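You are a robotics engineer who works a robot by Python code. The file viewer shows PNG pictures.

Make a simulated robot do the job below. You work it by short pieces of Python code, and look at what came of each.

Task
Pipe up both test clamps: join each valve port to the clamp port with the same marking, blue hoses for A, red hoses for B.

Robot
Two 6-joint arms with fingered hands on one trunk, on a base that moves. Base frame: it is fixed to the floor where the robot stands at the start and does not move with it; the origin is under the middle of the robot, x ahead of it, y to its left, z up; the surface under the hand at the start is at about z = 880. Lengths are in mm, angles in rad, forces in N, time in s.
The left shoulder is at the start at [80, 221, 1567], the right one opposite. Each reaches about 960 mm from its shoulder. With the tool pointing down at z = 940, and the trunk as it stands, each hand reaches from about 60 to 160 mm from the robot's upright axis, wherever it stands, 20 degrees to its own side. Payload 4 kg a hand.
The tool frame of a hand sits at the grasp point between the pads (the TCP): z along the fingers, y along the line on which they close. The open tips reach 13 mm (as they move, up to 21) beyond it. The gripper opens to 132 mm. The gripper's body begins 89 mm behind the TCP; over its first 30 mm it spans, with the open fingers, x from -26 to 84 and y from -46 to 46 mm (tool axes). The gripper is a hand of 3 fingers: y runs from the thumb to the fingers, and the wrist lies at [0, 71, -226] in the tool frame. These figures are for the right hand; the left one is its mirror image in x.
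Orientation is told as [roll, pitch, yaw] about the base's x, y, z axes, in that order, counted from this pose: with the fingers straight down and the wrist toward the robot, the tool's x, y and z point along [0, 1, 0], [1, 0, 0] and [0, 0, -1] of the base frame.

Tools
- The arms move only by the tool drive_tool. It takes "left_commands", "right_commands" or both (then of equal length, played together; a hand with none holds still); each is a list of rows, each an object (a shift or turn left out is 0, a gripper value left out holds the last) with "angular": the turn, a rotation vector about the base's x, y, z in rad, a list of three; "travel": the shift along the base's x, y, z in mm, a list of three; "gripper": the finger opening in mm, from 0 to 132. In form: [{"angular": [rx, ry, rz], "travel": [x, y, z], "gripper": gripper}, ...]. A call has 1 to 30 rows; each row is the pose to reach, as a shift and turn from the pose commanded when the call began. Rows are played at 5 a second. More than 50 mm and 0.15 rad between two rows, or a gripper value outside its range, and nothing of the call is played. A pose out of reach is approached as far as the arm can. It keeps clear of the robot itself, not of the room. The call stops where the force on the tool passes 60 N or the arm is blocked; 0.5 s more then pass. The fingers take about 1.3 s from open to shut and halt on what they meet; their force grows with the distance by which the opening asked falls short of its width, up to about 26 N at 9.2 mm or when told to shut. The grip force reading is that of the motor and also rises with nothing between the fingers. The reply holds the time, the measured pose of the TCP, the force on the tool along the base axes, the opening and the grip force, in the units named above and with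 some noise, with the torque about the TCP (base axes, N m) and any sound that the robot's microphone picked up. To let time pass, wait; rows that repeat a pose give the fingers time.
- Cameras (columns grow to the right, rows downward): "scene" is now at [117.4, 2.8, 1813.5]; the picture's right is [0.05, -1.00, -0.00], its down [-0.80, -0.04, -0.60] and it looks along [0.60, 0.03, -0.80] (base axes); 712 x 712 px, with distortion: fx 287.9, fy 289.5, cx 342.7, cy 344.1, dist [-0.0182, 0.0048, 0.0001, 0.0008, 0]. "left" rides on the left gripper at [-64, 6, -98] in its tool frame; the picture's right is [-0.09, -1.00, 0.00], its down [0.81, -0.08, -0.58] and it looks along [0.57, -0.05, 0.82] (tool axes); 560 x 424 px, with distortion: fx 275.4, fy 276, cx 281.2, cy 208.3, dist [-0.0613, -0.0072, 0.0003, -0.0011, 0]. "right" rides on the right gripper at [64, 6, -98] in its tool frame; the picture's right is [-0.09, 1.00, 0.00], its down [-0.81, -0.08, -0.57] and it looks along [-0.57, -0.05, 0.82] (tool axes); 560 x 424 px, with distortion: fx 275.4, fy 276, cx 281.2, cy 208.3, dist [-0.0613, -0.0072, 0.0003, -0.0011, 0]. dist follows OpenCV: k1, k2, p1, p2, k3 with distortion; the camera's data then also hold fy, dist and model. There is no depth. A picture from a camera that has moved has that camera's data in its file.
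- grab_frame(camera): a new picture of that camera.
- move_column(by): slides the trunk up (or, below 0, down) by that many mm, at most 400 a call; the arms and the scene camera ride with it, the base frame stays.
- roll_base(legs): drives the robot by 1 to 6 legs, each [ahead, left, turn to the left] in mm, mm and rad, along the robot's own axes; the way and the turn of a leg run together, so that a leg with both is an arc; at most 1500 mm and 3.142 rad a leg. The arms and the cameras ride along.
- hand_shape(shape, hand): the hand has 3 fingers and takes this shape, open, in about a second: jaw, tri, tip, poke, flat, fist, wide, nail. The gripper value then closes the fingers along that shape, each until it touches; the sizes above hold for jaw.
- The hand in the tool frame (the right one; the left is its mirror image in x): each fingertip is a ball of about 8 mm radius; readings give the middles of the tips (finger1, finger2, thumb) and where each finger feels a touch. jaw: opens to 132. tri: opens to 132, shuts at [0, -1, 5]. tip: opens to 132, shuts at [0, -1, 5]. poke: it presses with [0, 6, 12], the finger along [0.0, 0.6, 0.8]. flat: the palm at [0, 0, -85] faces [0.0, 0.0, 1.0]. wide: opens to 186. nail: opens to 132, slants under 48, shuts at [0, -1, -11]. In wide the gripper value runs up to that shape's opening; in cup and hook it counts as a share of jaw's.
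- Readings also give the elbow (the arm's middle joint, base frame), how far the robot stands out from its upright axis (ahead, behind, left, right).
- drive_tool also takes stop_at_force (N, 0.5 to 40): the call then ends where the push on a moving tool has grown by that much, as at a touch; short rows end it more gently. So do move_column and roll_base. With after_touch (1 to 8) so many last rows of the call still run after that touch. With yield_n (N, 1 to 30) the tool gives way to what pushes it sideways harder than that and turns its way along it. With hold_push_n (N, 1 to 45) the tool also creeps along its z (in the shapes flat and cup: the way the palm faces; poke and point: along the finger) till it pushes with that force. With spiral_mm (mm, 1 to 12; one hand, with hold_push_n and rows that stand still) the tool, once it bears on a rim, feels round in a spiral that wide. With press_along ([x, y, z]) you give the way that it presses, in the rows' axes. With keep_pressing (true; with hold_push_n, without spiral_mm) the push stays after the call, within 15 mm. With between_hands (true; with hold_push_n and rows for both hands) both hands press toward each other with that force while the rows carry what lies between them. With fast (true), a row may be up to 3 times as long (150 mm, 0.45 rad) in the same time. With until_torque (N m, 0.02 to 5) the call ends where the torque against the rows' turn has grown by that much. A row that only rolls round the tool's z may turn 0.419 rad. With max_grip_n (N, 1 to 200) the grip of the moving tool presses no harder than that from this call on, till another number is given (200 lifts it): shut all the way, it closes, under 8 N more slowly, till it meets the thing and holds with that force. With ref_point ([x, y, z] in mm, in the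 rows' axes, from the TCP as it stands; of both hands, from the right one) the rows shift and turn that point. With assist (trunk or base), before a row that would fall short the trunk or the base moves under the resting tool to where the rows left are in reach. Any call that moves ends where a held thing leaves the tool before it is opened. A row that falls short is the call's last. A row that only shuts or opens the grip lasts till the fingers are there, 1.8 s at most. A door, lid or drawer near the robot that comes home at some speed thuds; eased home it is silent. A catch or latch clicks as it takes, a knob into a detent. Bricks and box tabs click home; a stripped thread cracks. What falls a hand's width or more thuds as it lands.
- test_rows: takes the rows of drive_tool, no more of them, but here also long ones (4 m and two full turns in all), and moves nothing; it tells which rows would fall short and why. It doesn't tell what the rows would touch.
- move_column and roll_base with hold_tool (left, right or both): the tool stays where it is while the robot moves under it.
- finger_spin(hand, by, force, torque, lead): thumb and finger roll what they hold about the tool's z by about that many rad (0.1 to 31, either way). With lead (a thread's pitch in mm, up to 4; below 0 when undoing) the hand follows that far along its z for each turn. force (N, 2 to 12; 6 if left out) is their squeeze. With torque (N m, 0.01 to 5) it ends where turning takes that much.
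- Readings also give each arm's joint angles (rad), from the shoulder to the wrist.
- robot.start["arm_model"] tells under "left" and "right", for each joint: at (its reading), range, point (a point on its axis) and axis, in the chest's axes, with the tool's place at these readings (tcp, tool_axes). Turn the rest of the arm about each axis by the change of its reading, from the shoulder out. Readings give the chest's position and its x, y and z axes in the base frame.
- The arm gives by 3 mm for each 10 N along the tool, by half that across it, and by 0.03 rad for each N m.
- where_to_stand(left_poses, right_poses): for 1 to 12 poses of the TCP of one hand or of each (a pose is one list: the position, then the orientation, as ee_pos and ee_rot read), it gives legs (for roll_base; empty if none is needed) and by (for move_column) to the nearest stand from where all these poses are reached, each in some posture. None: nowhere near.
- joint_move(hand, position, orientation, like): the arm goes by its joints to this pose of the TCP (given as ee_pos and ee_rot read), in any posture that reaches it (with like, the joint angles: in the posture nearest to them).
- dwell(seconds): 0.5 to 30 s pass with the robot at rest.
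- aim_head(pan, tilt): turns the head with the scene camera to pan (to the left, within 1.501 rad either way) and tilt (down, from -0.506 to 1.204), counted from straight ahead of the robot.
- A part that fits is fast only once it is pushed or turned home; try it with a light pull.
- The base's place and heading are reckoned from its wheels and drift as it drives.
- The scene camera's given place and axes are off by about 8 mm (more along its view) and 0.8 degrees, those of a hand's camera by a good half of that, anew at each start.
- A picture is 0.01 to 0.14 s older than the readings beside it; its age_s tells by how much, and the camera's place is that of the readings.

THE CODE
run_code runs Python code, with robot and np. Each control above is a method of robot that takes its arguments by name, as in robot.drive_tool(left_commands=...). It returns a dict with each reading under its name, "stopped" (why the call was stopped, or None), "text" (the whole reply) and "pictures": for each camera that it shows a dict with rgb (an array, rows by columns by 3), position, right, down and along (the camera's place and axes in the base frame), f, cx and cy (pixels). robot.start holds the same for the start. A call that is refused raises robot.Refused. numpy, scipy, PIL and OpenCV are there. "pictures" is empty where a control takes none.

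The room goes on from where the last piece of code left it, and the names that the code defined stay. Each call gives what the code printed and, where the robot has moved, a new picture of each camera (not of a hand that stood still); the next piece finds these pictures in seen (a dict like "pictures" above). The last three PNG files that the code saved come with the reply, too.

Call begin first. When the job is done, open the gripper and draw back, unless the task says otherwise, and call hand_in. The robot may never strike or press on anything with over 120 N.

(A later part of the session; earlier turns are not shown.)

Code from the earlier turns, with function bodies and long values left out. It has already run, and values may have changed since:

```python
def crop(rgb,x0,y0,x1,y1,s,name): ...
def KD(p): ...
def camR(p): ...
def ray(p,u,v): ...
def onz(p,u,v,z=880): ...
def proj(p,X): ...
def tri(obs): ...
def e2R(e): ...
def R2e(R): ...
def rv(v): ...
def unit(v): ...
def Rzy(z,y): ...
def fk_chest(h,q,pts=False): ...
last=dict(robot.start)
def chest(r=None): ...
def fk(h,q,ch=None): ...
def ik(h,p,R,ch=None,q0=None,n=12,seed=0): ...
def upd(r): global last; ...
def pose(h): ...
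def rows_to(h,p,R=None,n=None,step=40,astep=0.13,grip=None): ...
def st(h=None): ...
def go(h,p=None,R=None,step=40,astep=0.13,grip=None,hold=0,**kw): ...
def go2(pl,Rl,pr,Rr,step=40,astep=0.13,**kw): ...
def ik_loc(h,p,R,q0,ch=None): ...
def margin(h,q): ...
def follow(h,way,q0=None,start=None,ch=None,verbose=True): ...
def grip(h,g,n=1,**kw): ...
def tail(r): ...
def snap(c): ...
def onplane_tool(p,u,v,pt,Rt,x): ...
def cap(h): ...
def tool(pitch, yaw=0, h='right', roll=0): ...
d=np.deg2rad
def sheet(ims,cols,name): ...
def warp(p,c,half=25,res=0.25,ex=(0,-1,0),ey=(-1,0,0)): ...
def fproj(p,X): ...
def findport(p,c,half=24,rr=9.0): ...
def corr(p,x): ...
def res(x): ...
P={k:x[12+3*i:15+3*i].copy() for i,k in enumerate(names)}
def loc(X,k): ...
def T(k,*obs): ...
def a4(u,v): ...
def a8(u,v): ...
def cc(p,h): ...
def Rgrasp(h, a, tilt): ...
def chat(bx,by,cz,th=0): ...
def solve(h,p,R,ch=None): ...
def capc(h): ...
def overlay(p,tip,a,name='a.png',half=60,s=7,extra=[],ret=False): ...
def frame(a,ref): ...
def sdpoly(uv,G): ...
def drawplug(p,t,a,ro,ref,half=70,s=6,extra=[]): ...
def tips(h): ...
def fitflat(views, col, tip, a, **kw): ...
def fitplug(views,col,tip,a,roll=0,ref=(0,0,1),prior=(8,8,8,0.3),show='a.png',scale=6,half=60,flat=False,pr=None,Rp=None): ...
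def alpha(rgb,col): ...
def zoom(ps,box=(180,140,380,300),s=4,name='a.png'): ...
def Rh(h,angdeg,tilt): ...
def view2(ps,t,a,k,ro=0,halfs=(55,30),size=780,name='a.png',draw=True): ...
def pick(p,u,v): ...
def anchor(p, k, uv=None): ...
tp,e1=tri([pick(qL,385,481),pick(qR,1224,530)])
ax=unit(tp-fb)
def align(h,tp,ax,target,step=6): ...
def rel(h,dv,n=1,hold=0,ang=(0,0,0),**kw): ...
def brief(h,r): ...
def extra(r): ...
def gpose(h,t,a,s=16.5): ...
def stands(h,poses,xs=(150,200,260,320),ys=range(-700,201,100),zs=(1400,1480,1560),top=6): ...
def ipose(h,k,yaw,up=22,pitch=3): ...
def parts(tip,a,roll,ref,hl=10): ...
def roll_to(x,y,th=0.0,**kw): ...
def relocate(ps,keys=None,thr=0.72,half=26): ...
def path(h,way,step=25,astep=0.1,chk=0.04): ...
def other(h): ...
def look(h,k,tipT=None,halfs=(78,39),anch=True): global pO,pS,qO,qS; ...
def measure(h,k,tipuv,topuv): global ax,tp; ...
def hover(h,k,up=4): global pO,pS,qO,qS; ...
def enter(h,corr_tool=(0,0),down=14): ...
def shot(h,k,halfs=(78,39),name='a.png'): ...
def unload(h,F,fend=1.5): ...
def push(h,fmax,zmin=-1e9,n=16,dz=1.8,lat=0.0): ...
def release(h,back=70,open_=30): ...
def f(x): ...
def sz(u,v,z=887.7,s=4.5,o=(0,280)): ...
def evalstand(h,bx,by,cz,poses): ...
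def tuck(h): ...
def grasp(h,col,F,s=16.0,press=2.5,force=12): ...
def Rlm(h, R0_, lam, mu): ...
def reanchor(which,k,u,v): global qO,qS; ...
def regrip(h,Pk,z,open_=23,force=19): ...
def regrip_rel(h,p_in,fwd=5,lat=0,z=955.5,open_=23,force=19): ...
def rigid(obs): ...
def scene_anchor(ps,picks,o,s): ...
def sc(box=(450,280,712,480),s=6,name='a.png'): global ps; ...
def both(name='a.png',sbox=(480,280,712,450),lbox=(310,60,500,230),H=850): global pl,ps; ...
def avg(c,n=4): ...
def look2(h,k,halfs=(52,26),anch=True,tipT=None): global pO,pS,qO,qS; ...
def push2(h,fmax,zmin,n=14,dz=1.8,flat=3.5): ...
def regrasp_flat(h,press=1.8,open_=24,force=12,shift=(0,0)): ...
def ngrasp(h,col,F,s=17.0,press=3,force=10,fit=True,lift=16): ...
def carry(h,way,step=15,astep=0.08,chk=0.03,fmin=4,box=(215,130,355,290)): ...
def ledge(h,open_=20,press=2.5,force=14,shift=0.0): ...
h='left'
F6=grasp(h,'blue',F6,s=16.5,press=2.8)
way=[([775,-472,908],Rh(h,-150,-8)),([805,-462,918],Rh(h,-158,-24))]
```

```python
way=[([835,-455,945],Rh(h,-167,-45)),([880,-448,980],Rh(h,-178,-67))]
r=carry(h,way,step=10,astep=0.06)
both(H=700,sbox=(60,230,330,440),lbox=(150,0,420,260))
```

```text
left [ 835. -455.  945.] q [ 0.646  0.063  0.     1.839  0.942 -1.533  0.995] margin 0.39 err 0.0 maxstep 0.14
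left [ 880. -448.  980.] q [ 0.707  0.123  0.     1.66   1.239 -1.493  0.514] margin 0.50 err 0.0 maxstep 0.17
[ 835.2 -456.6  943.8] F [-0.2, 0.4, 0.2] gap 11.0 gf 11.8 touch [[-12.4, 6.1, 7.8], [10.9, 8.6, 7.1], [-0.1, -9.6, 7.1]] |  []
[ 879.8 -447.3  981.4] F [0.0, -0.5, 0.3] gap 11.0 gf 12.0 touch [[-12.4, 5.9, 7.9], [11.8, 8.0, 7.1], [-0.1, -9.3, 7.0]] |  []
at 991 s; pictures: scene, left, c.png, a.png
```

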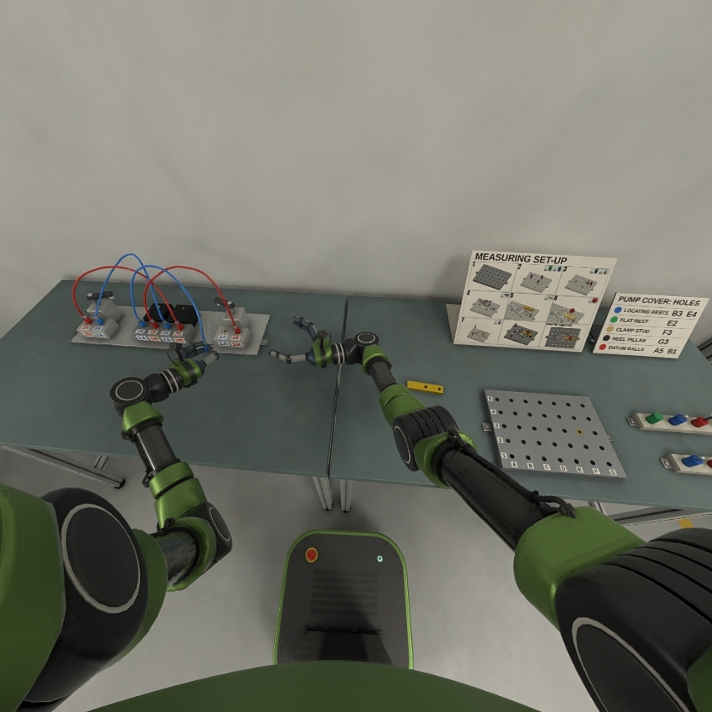

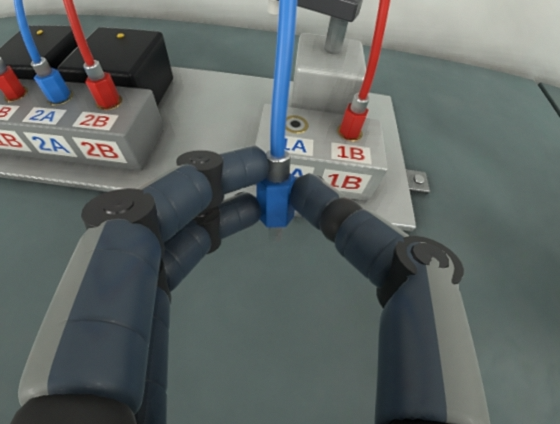

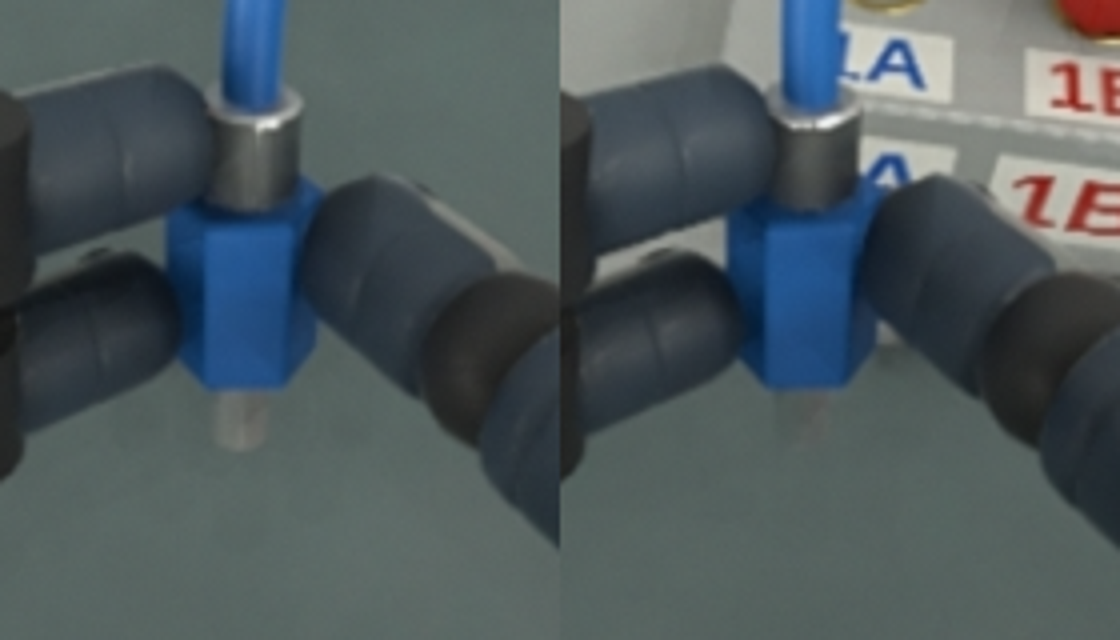

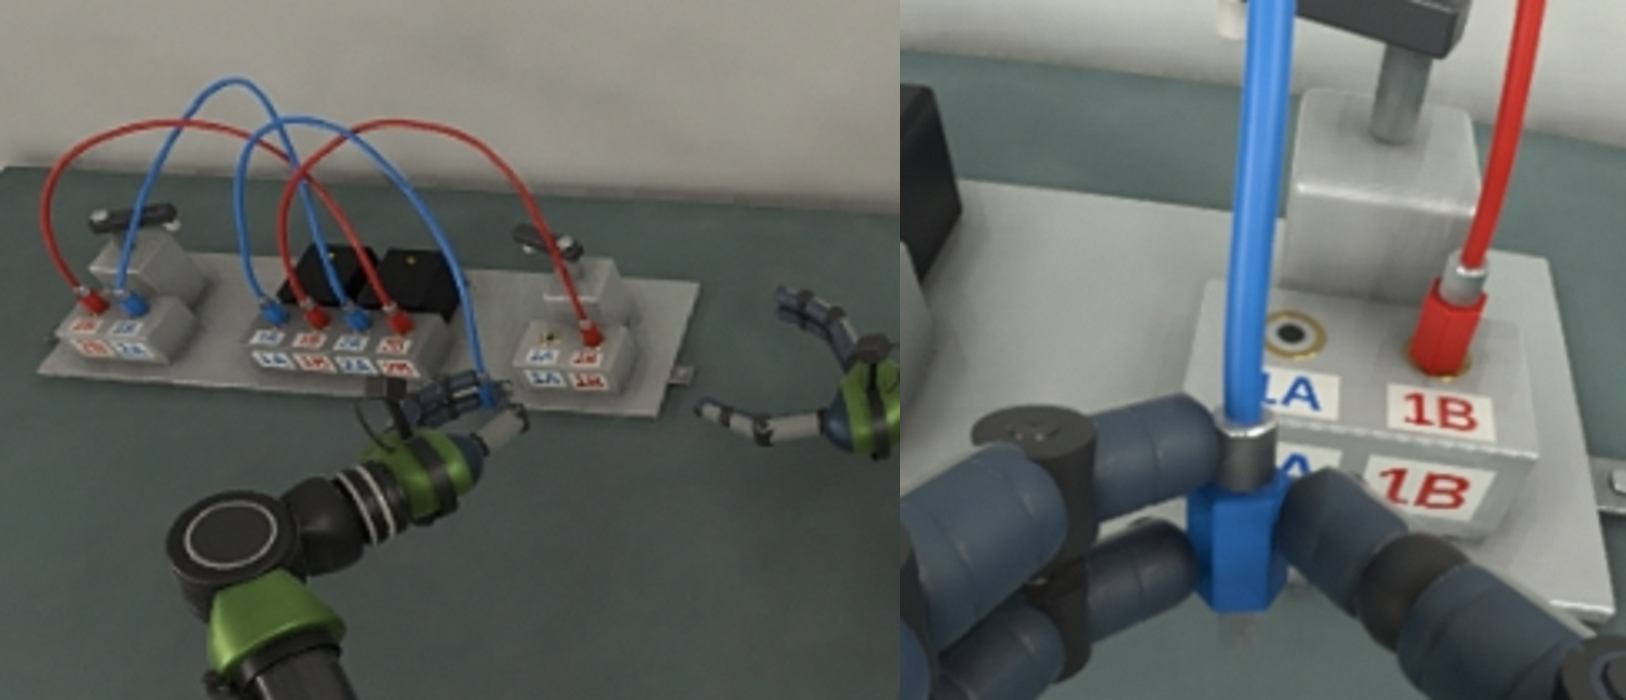

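```python
k='c1A'
ph,Rhov=ipose(h,k,-14,up=16,pitch=3); ph=ph-3*unit(Rhov[:,2]*[1,1,0])
r=carry(h,[([925,-442,992],Rh(h,-188,-82)),(ph+[-15,4,8],Rhov),(ph,Rhov)],step=10,astep=0.06)
look2(h,k,halfs=(65,32),tipT=np.array([24,0,12.]))
```

```text
left [ 925. -442.  992.] q [ 0.713  0.294  0.     1.299  1.462 -1.567  0.113] margin 0.44 err 0.0 maxstep 0.14
left [ 964.688 -447.763  983.732] q [ 0.675  0.471  0.     0.949  1.521 -1.619 -0.12 ] margin 0.39 err 0.0 maxstep 0.35
left [ 979.688 -451.763  975.732] q [ 0.652  0.517  0.     0.848  1.523 -1.594 -0.173] margin 0.41 err 0.0 maxstep 0.10
[ 924.5 -441.6  991.5] F [0.3, 0.3, -0.3] gap 11.0 gf 12.2 touch [[-12.5, 6.0, 7.1], [10.7, 8.3, 7.6], [0.5, -9.5, 7.1]] |  []
[ 963.3 -448.7  983.1] F [0.6, 0.1, -0.1] gap 11.0 gf 11.8 touch [[-12.2, 6.2, 7.0], [11.3, 8.0, 6.9], [0.4, -8.3, 7.3]] |  []
[ 981.6 -451.3  976.5] F [0.5, 0.3, 0.8] gap 11.0 gf 12.2 touch [[-12.1, 5.9, 7.7], [10.5, 7.8, 7.9], [0.1, -9.6, 6.9]] |  []
port 0.95 [-3.75 -5.    0.  ]
port 0.18 [ 7.5  -6.25  0.  ]
at 996 s; pictures: scene, left, c.png, b.png, a.png
```

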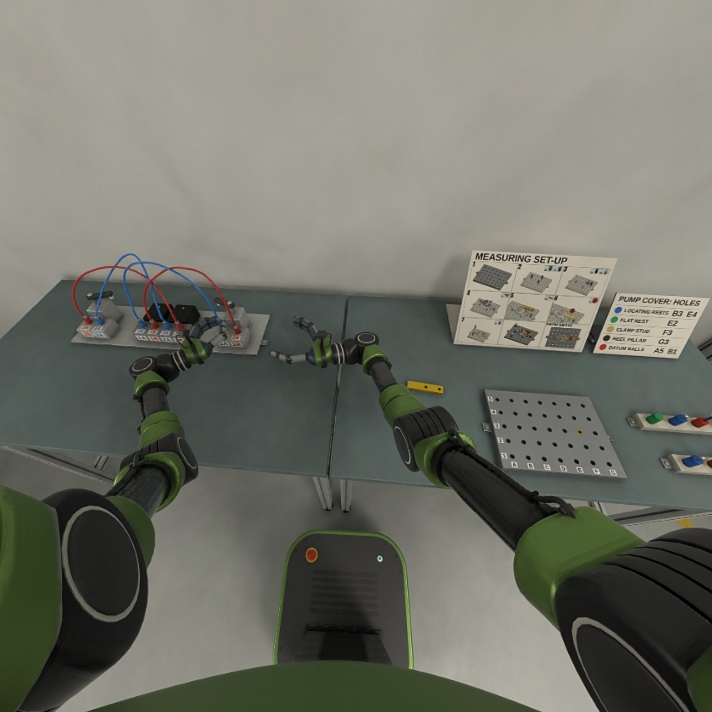

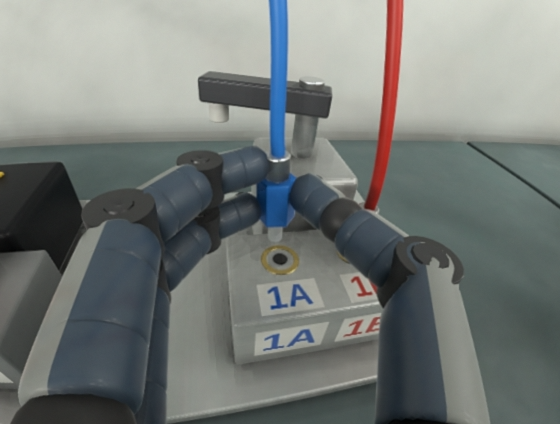

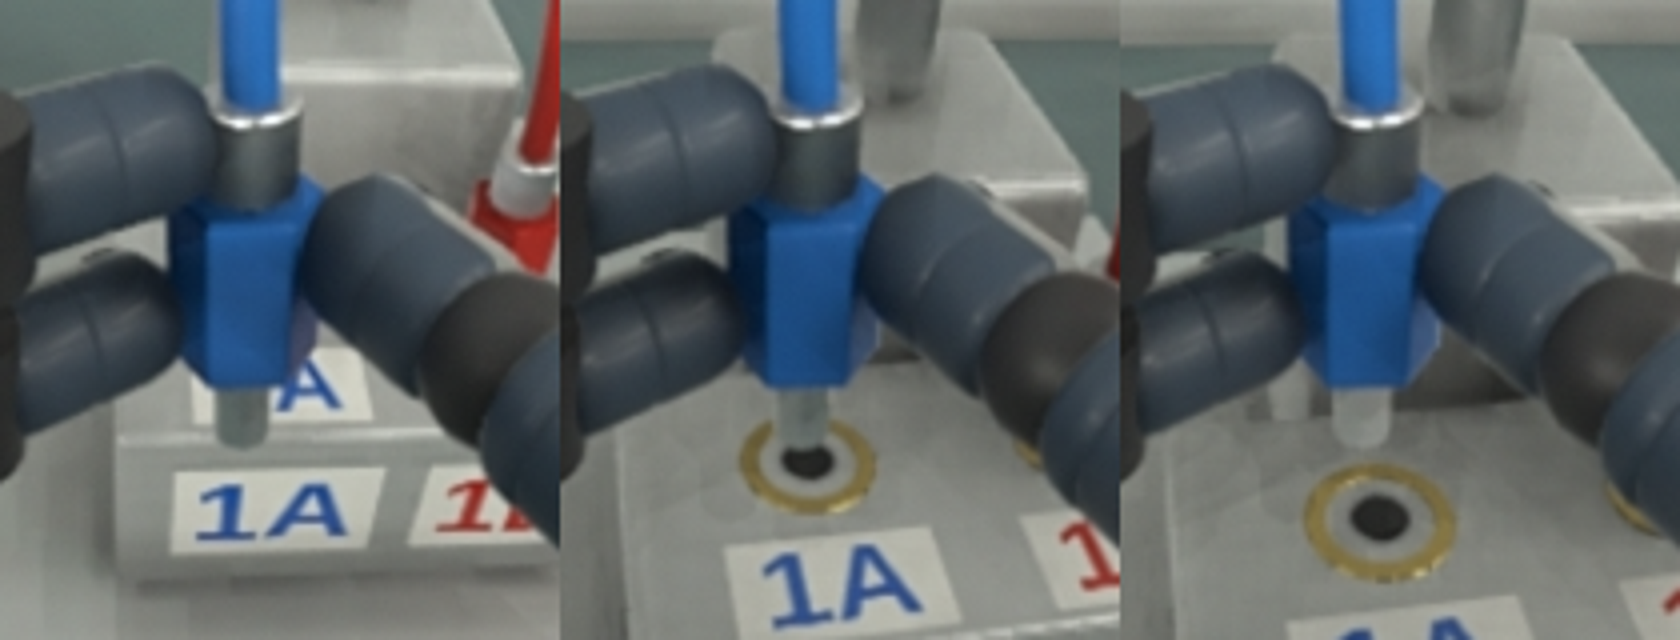

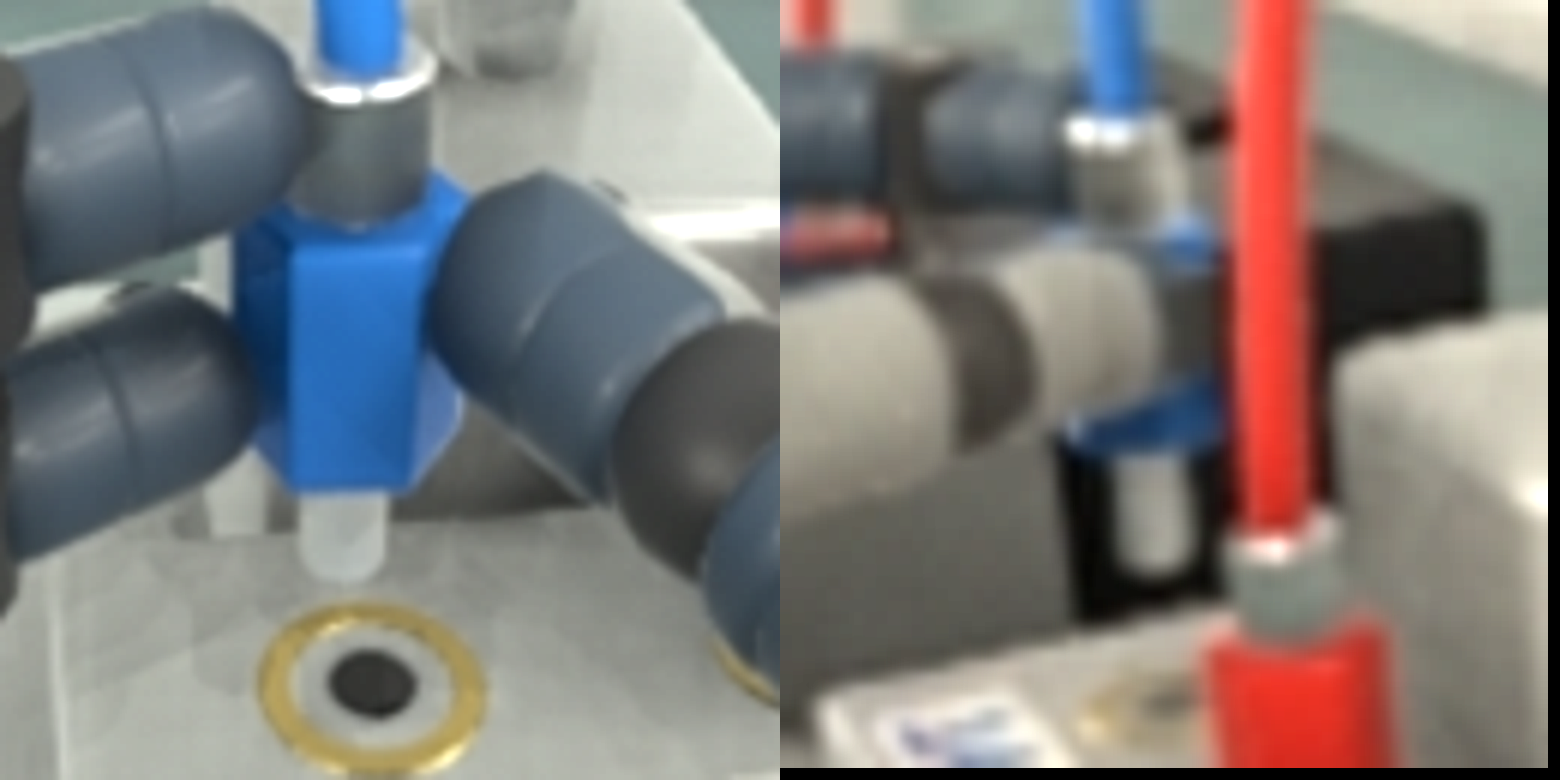

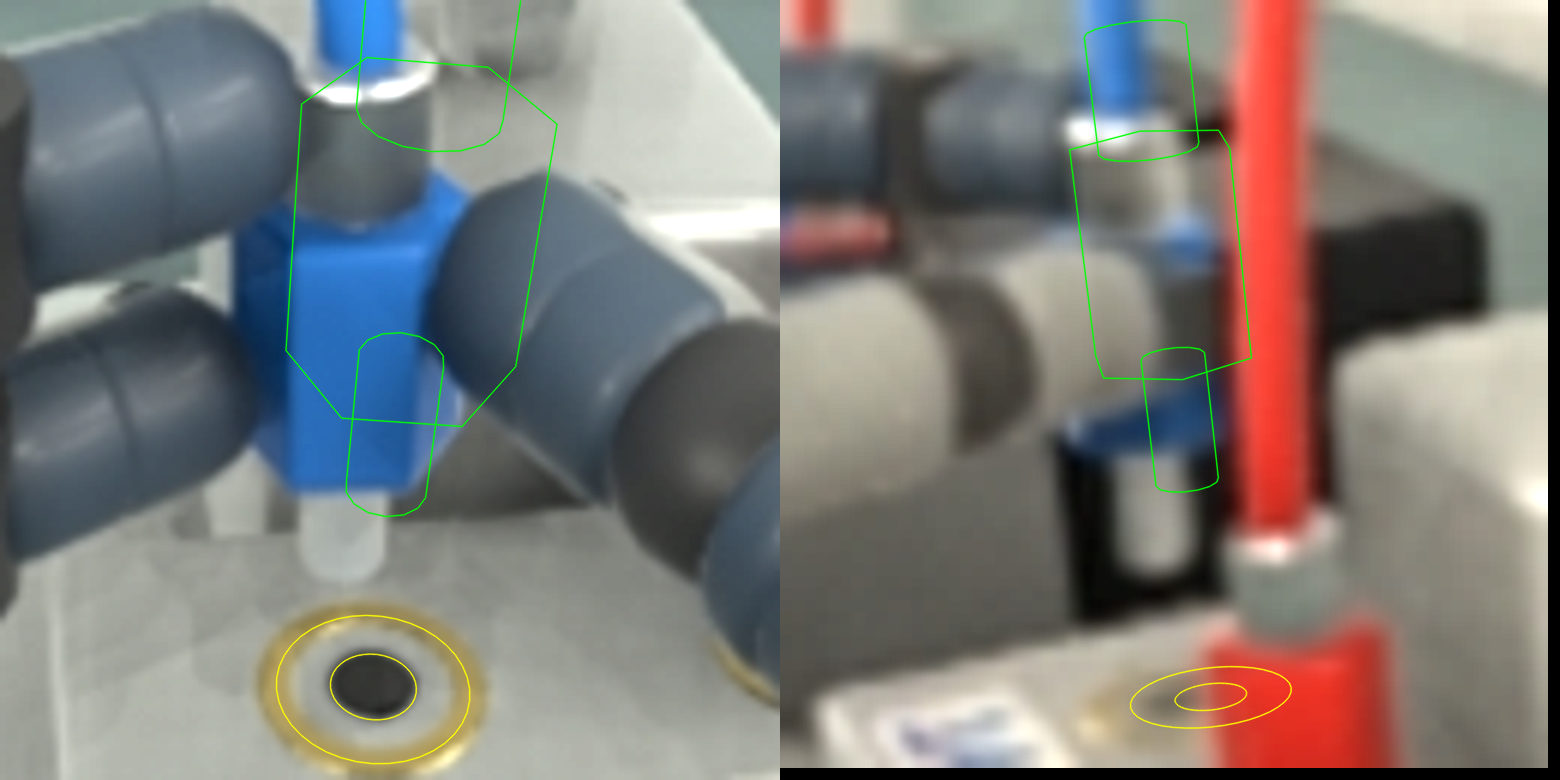

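```python
Ro=tool(d(-4),d(57),'right'); po=P[k]-225*np.array([np.cos(d(57)),np.sin(d(57)),0]); po[2]=1005; print(po)
r=path('right',[(po,Ro)],step=20,astep=0.08)
look2(h,k,halfs=(65,32),tipT=np.array([24,0,12.]))
```

```text
[ 869.089 -643.442 1005.   ]
right [ 869.089 -643.442 1005.   ] q [-0.467  0.384  0.     1.064  1.675 -1.229 -0.196] margin 0.60 err 0.0 maxstep 0.22
[ 868.5 -643.6 1004.9] F [0.6, -0.8, 0.3] gap 111.4 gf 0.0 touch None |  []
port 0.95 [-3.75 -5.    0.  ]
port 0.55 [-2.5   0.25  0.  ]
at 998 s; pictures: scene, right, b.png, a.png
```

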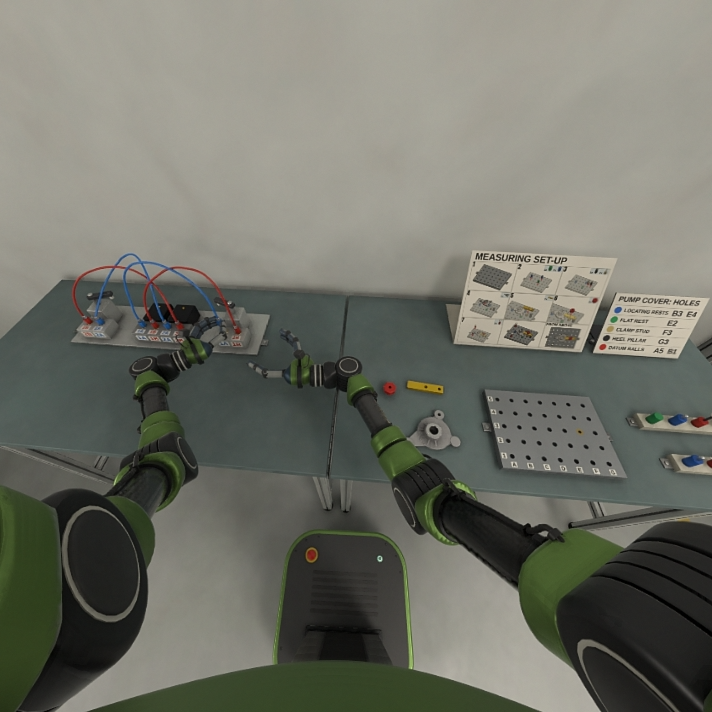

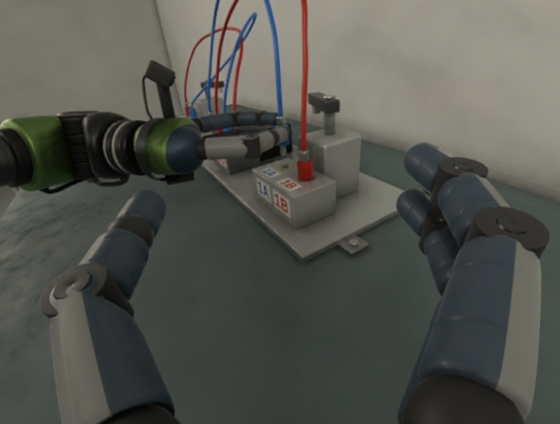

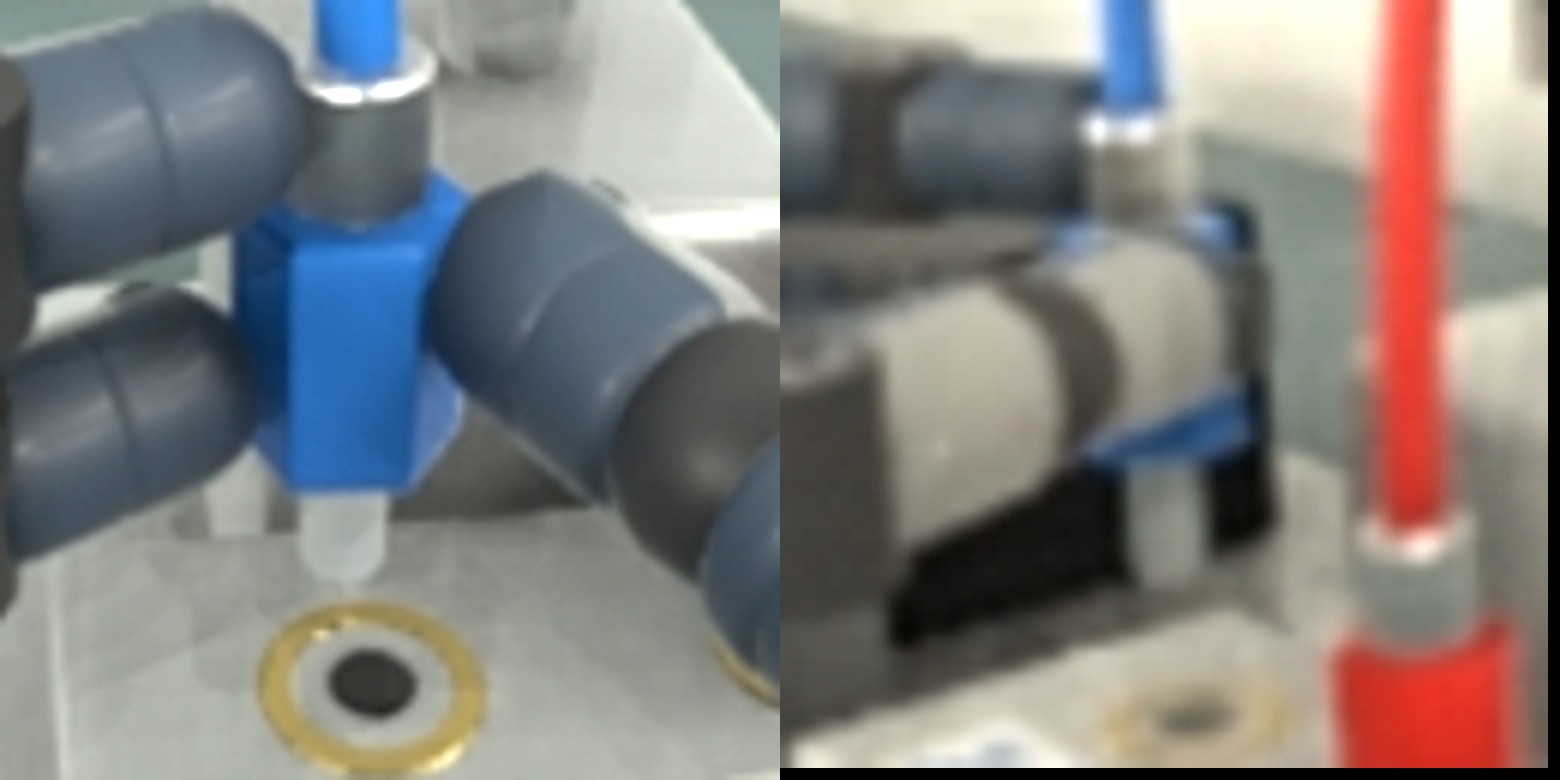

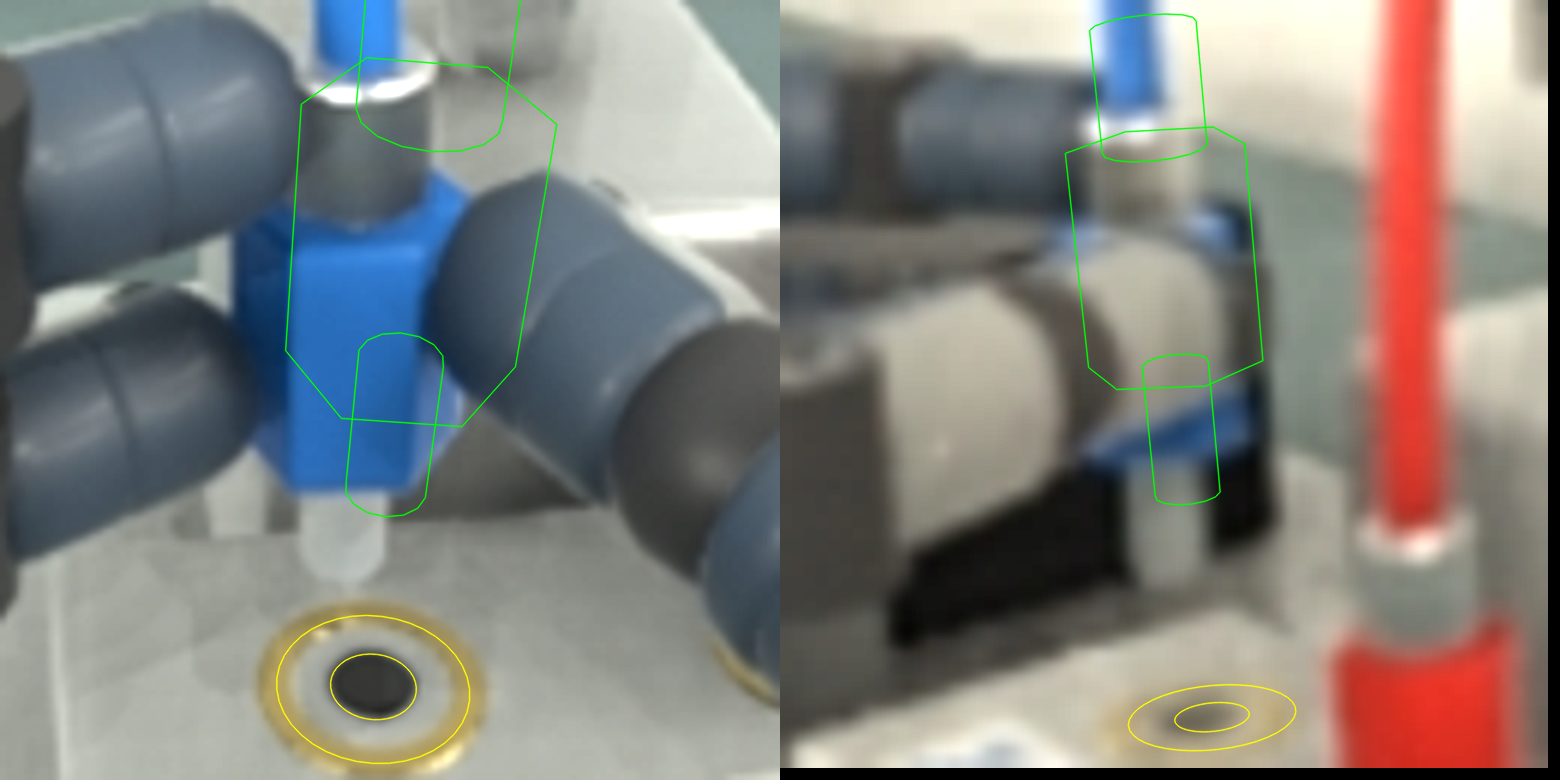

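```python
reanchor('S',k,1196,719); reanchor('O',k,373,683)
tT=measure(h,k,[(342,555),(1171,577)],[(361,60),(1135,113)])
assert np.linalg.norm((tp-P[k])[:2])<6 and ax[2]<-0.99
r=align(h,tp,ax,P[k]+[0,0,4]); brief(h,r)
look2(h,k,halfs=(65,32),tipT=np.array([24,0,12.]))
```

```text
tip-port [ 1.322  3.777 15.105] [0.5, 0.5] len 47.4 [0.0, 0.0] axis [-0.039 -0.036 -0.999] tool [33.39   2.939 12.87 ] [ 0.999 -0.046  0.022]
  >> None | left_touch: [[-12.5, 6.2, 6.8], [11.4, 8.3, 6.5], [0.3, -9.4, 7.3]]
[ 979.6 -456.8  963.9] F [0.0, 0.0, -0.2] gap 11.3 gf 11.7 touch [[-12.5, 6.2, 6.8], [11.4, 8.3, 6.5], [0.3, -9.4, 7.3]] |  []
port 0.83 [ 0. -5.  0.]
port 0.42 [-2.5   0.25  0.  ]
at 1000 s; pictures: scene, left, b.png, a.png
```

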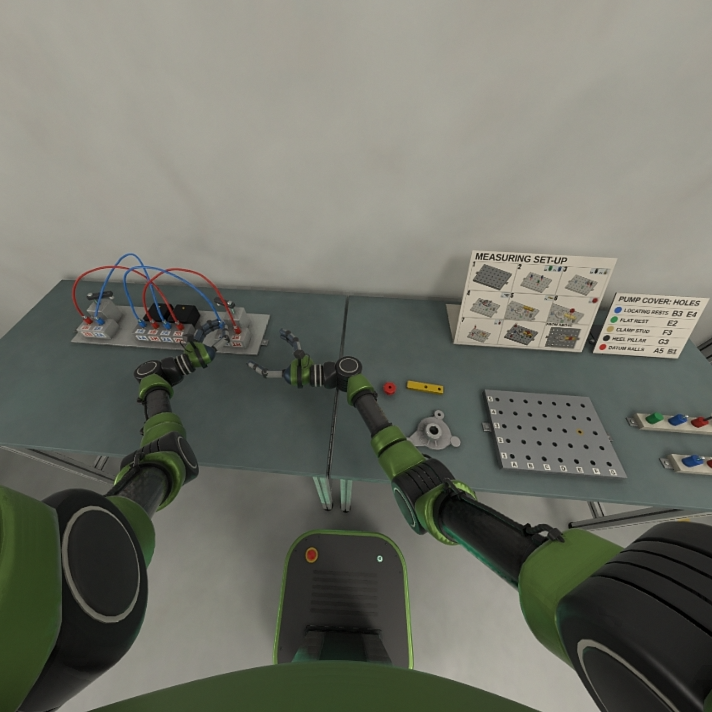

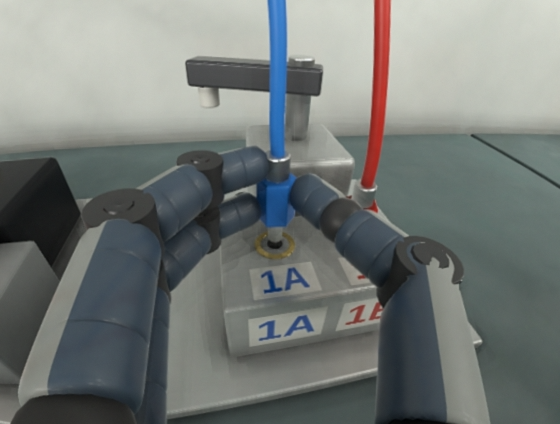

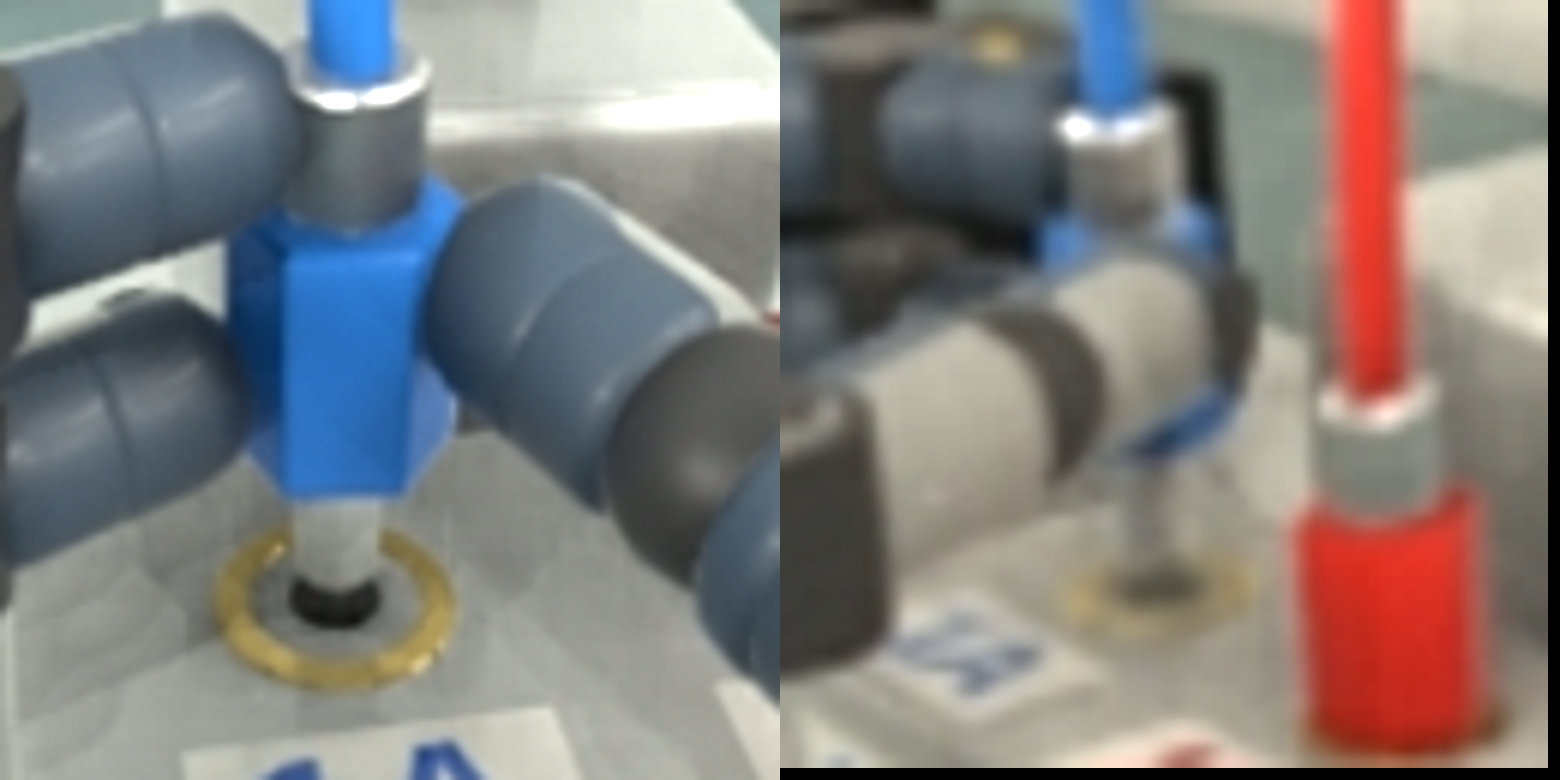

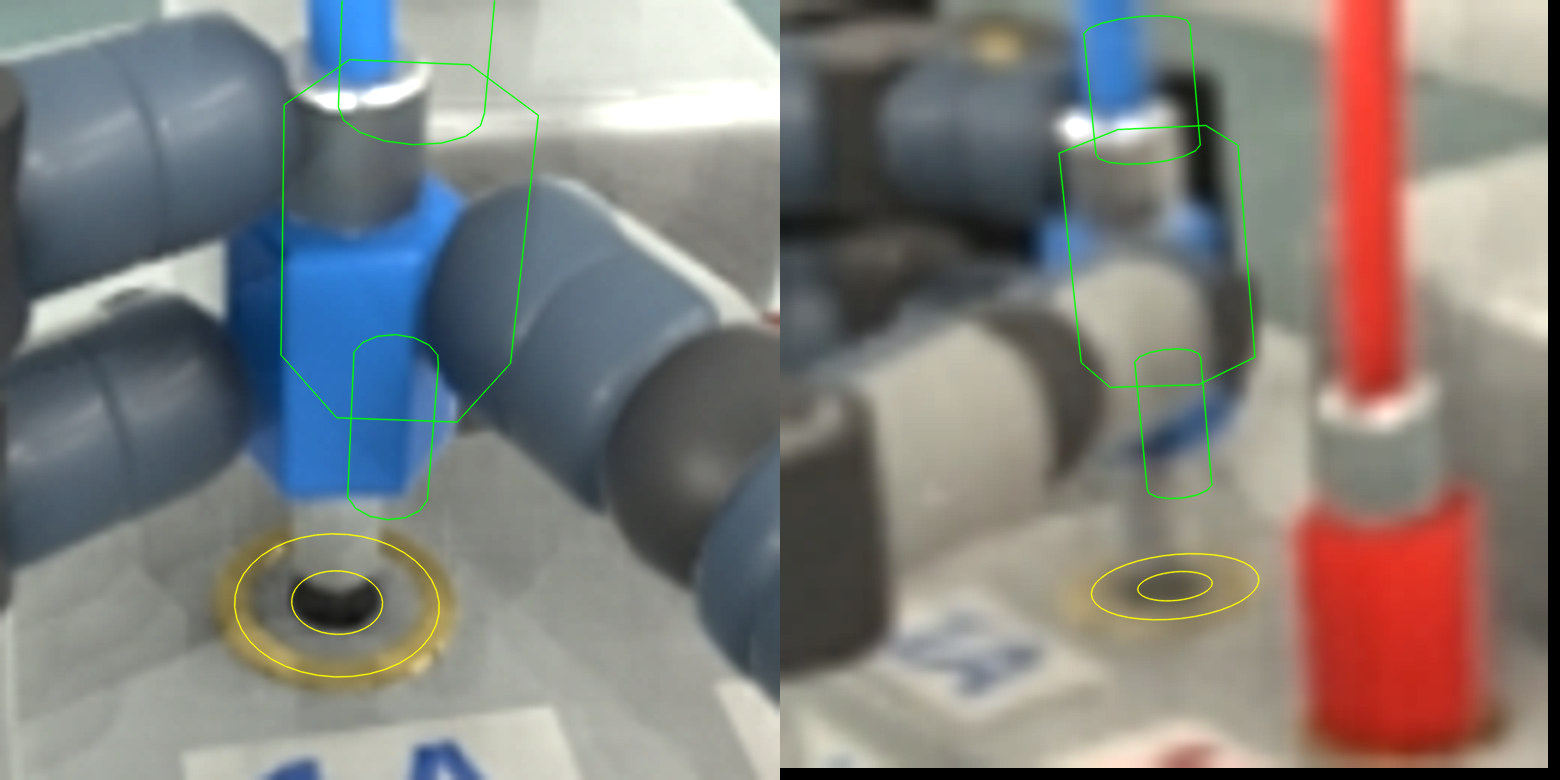

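```python
r=enter(h,(0,0),14)
shot(h,k,halfs=(65,32))
```

```text
[ 979.8 -455.5  954.9] F [0.1, 0.0, 2.0] gap 9.3 gf 5.3 touch [[-8.8, 5.9, 8.7], [10.3, 6.7, 8.3], [0.6, -5.8, 5.9]] | stopped in row 11 (left hand): the force on the tool changed by as muc []
went down 9.0
at 1003 s; pictures: scene, left, a.png
```

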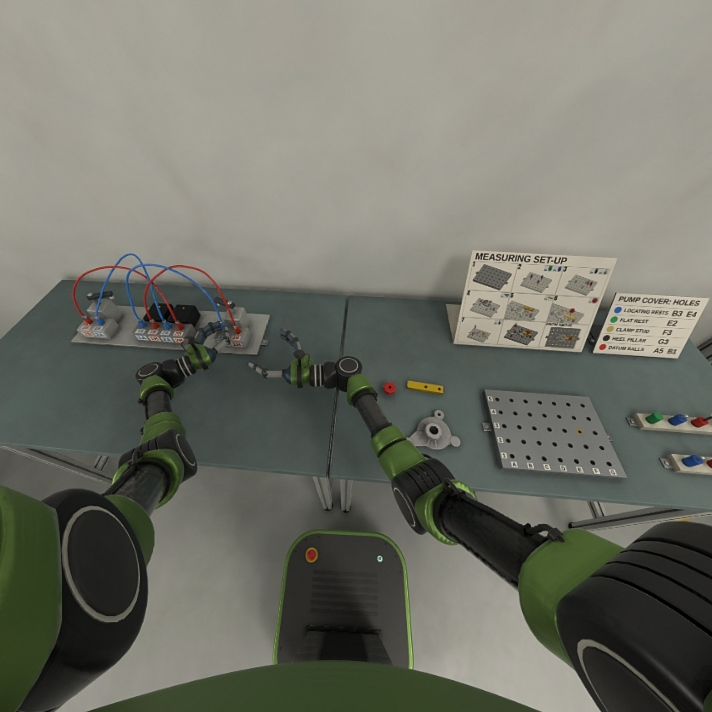

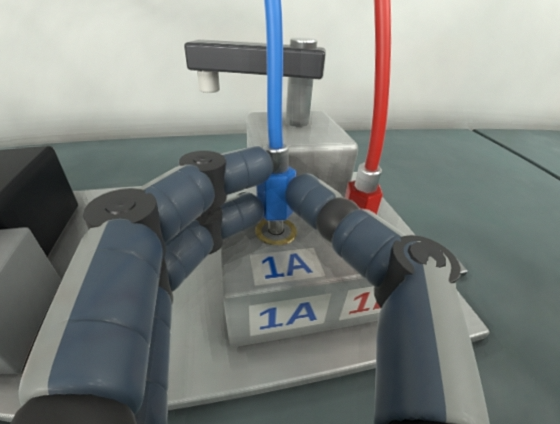

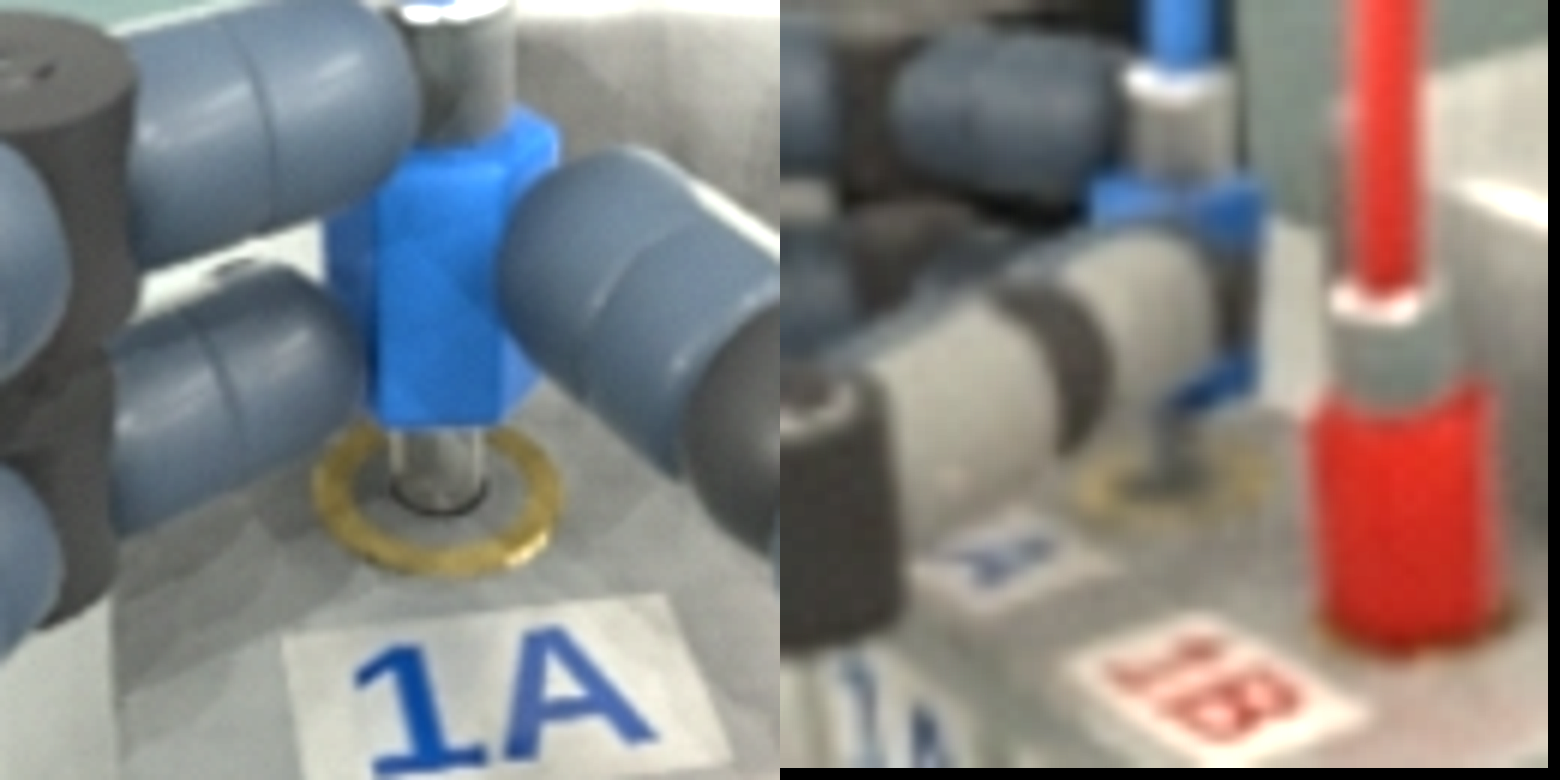

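```python
pt,Rt=pose(h); print(pt, Rt.T@(P[k]-pt))
Rn=tool(d(3),d(-16),h); zh=unit(Rn[:,2]*[1,1,0]); yh=Rn[:,1]
pn=pt+zh*7.5+yh*0.8; pn[2]=958.5
r=upd(robot.drive_tool(left_commands=[{'gripper':g_} for g_ in (16,22,22)])); brief(h,r); a1=snap(h); s1=snap('right'); print(last['left_fingertips'])
shot(h,k,halfs=(65,32))
```

```text
[ 979.8 -455.5  954.9] [27.561  2.404 11.938]
[ 980.1 -455.7  954.4] F [-0.37, 0.23, 0.83] gap 22.4 gf 0.1 touch None |  []
[[-11.7, 17.6, 4.0], [11.7, 18.8, 5.4], [0.3, -20.3, 4.5]]
at 1004 s; pictures: scene, left, a.png
```

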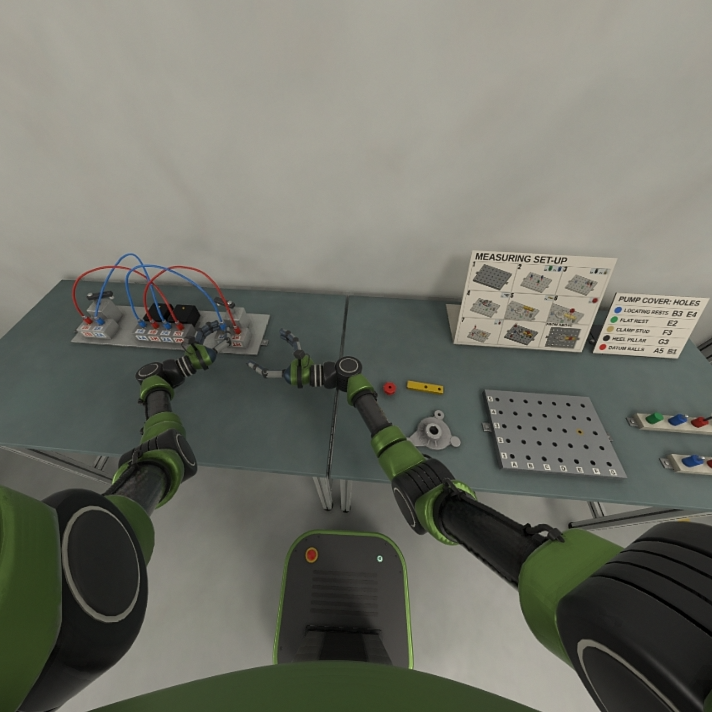

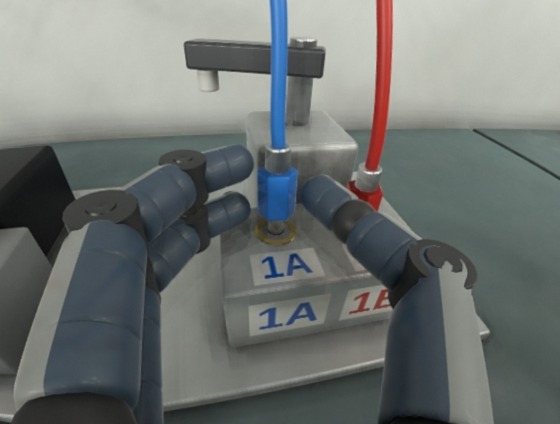

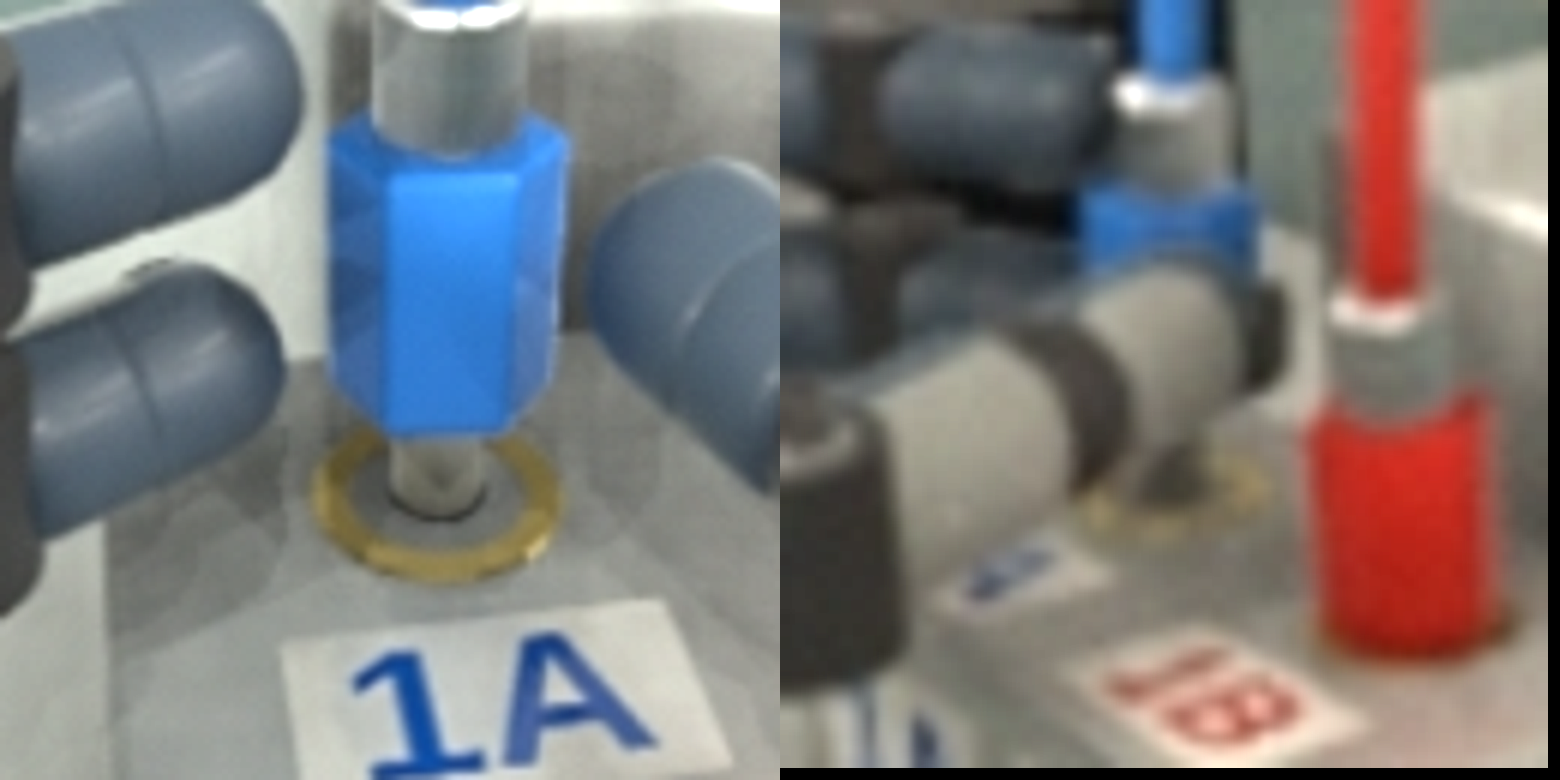

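```python
pt,Rt=pose(h); pn=pt+zh*6.8; pn[2]=958.5
r=go(h,pn,Rn,step=2.5,astep=0.02); brief(h,r); print(Rn.T@(P[k]-pose(h)[0]))
shot(h,k,halfs=(65,32),name='b.png')
r=upd(robot.drive_tool(left_commands=[{'gripper':g_} for g_ in (18,14,0,0,0)],max_grip_n=18)); brief(h,r); print(last['left_fingertips'])
shot(h,k,halfs=(65,32))
```

```text
[ 986.4 -459.2  959.3] F [0.0, 0.9, -0.3] gap 22.8 gf 0.0 touch None |  []
[31.857  5.729  5.475]
[ 986.4 -459.3  959.4] F [0.12, 0.11, 0.25] gap 17.8 gf 18.1 touch [[-12.2, 7.2, 3.3], [11.0, 9.4, 2.2], [0.1, -7.4, 4.3]] |  []
[[-12.0, 13.2, 2.0], [11.9, 13.5, 4.5], [-0.2, -12.6, 1.7]]
at 1007 s; pictures: scene, left, b.png, a.png
```

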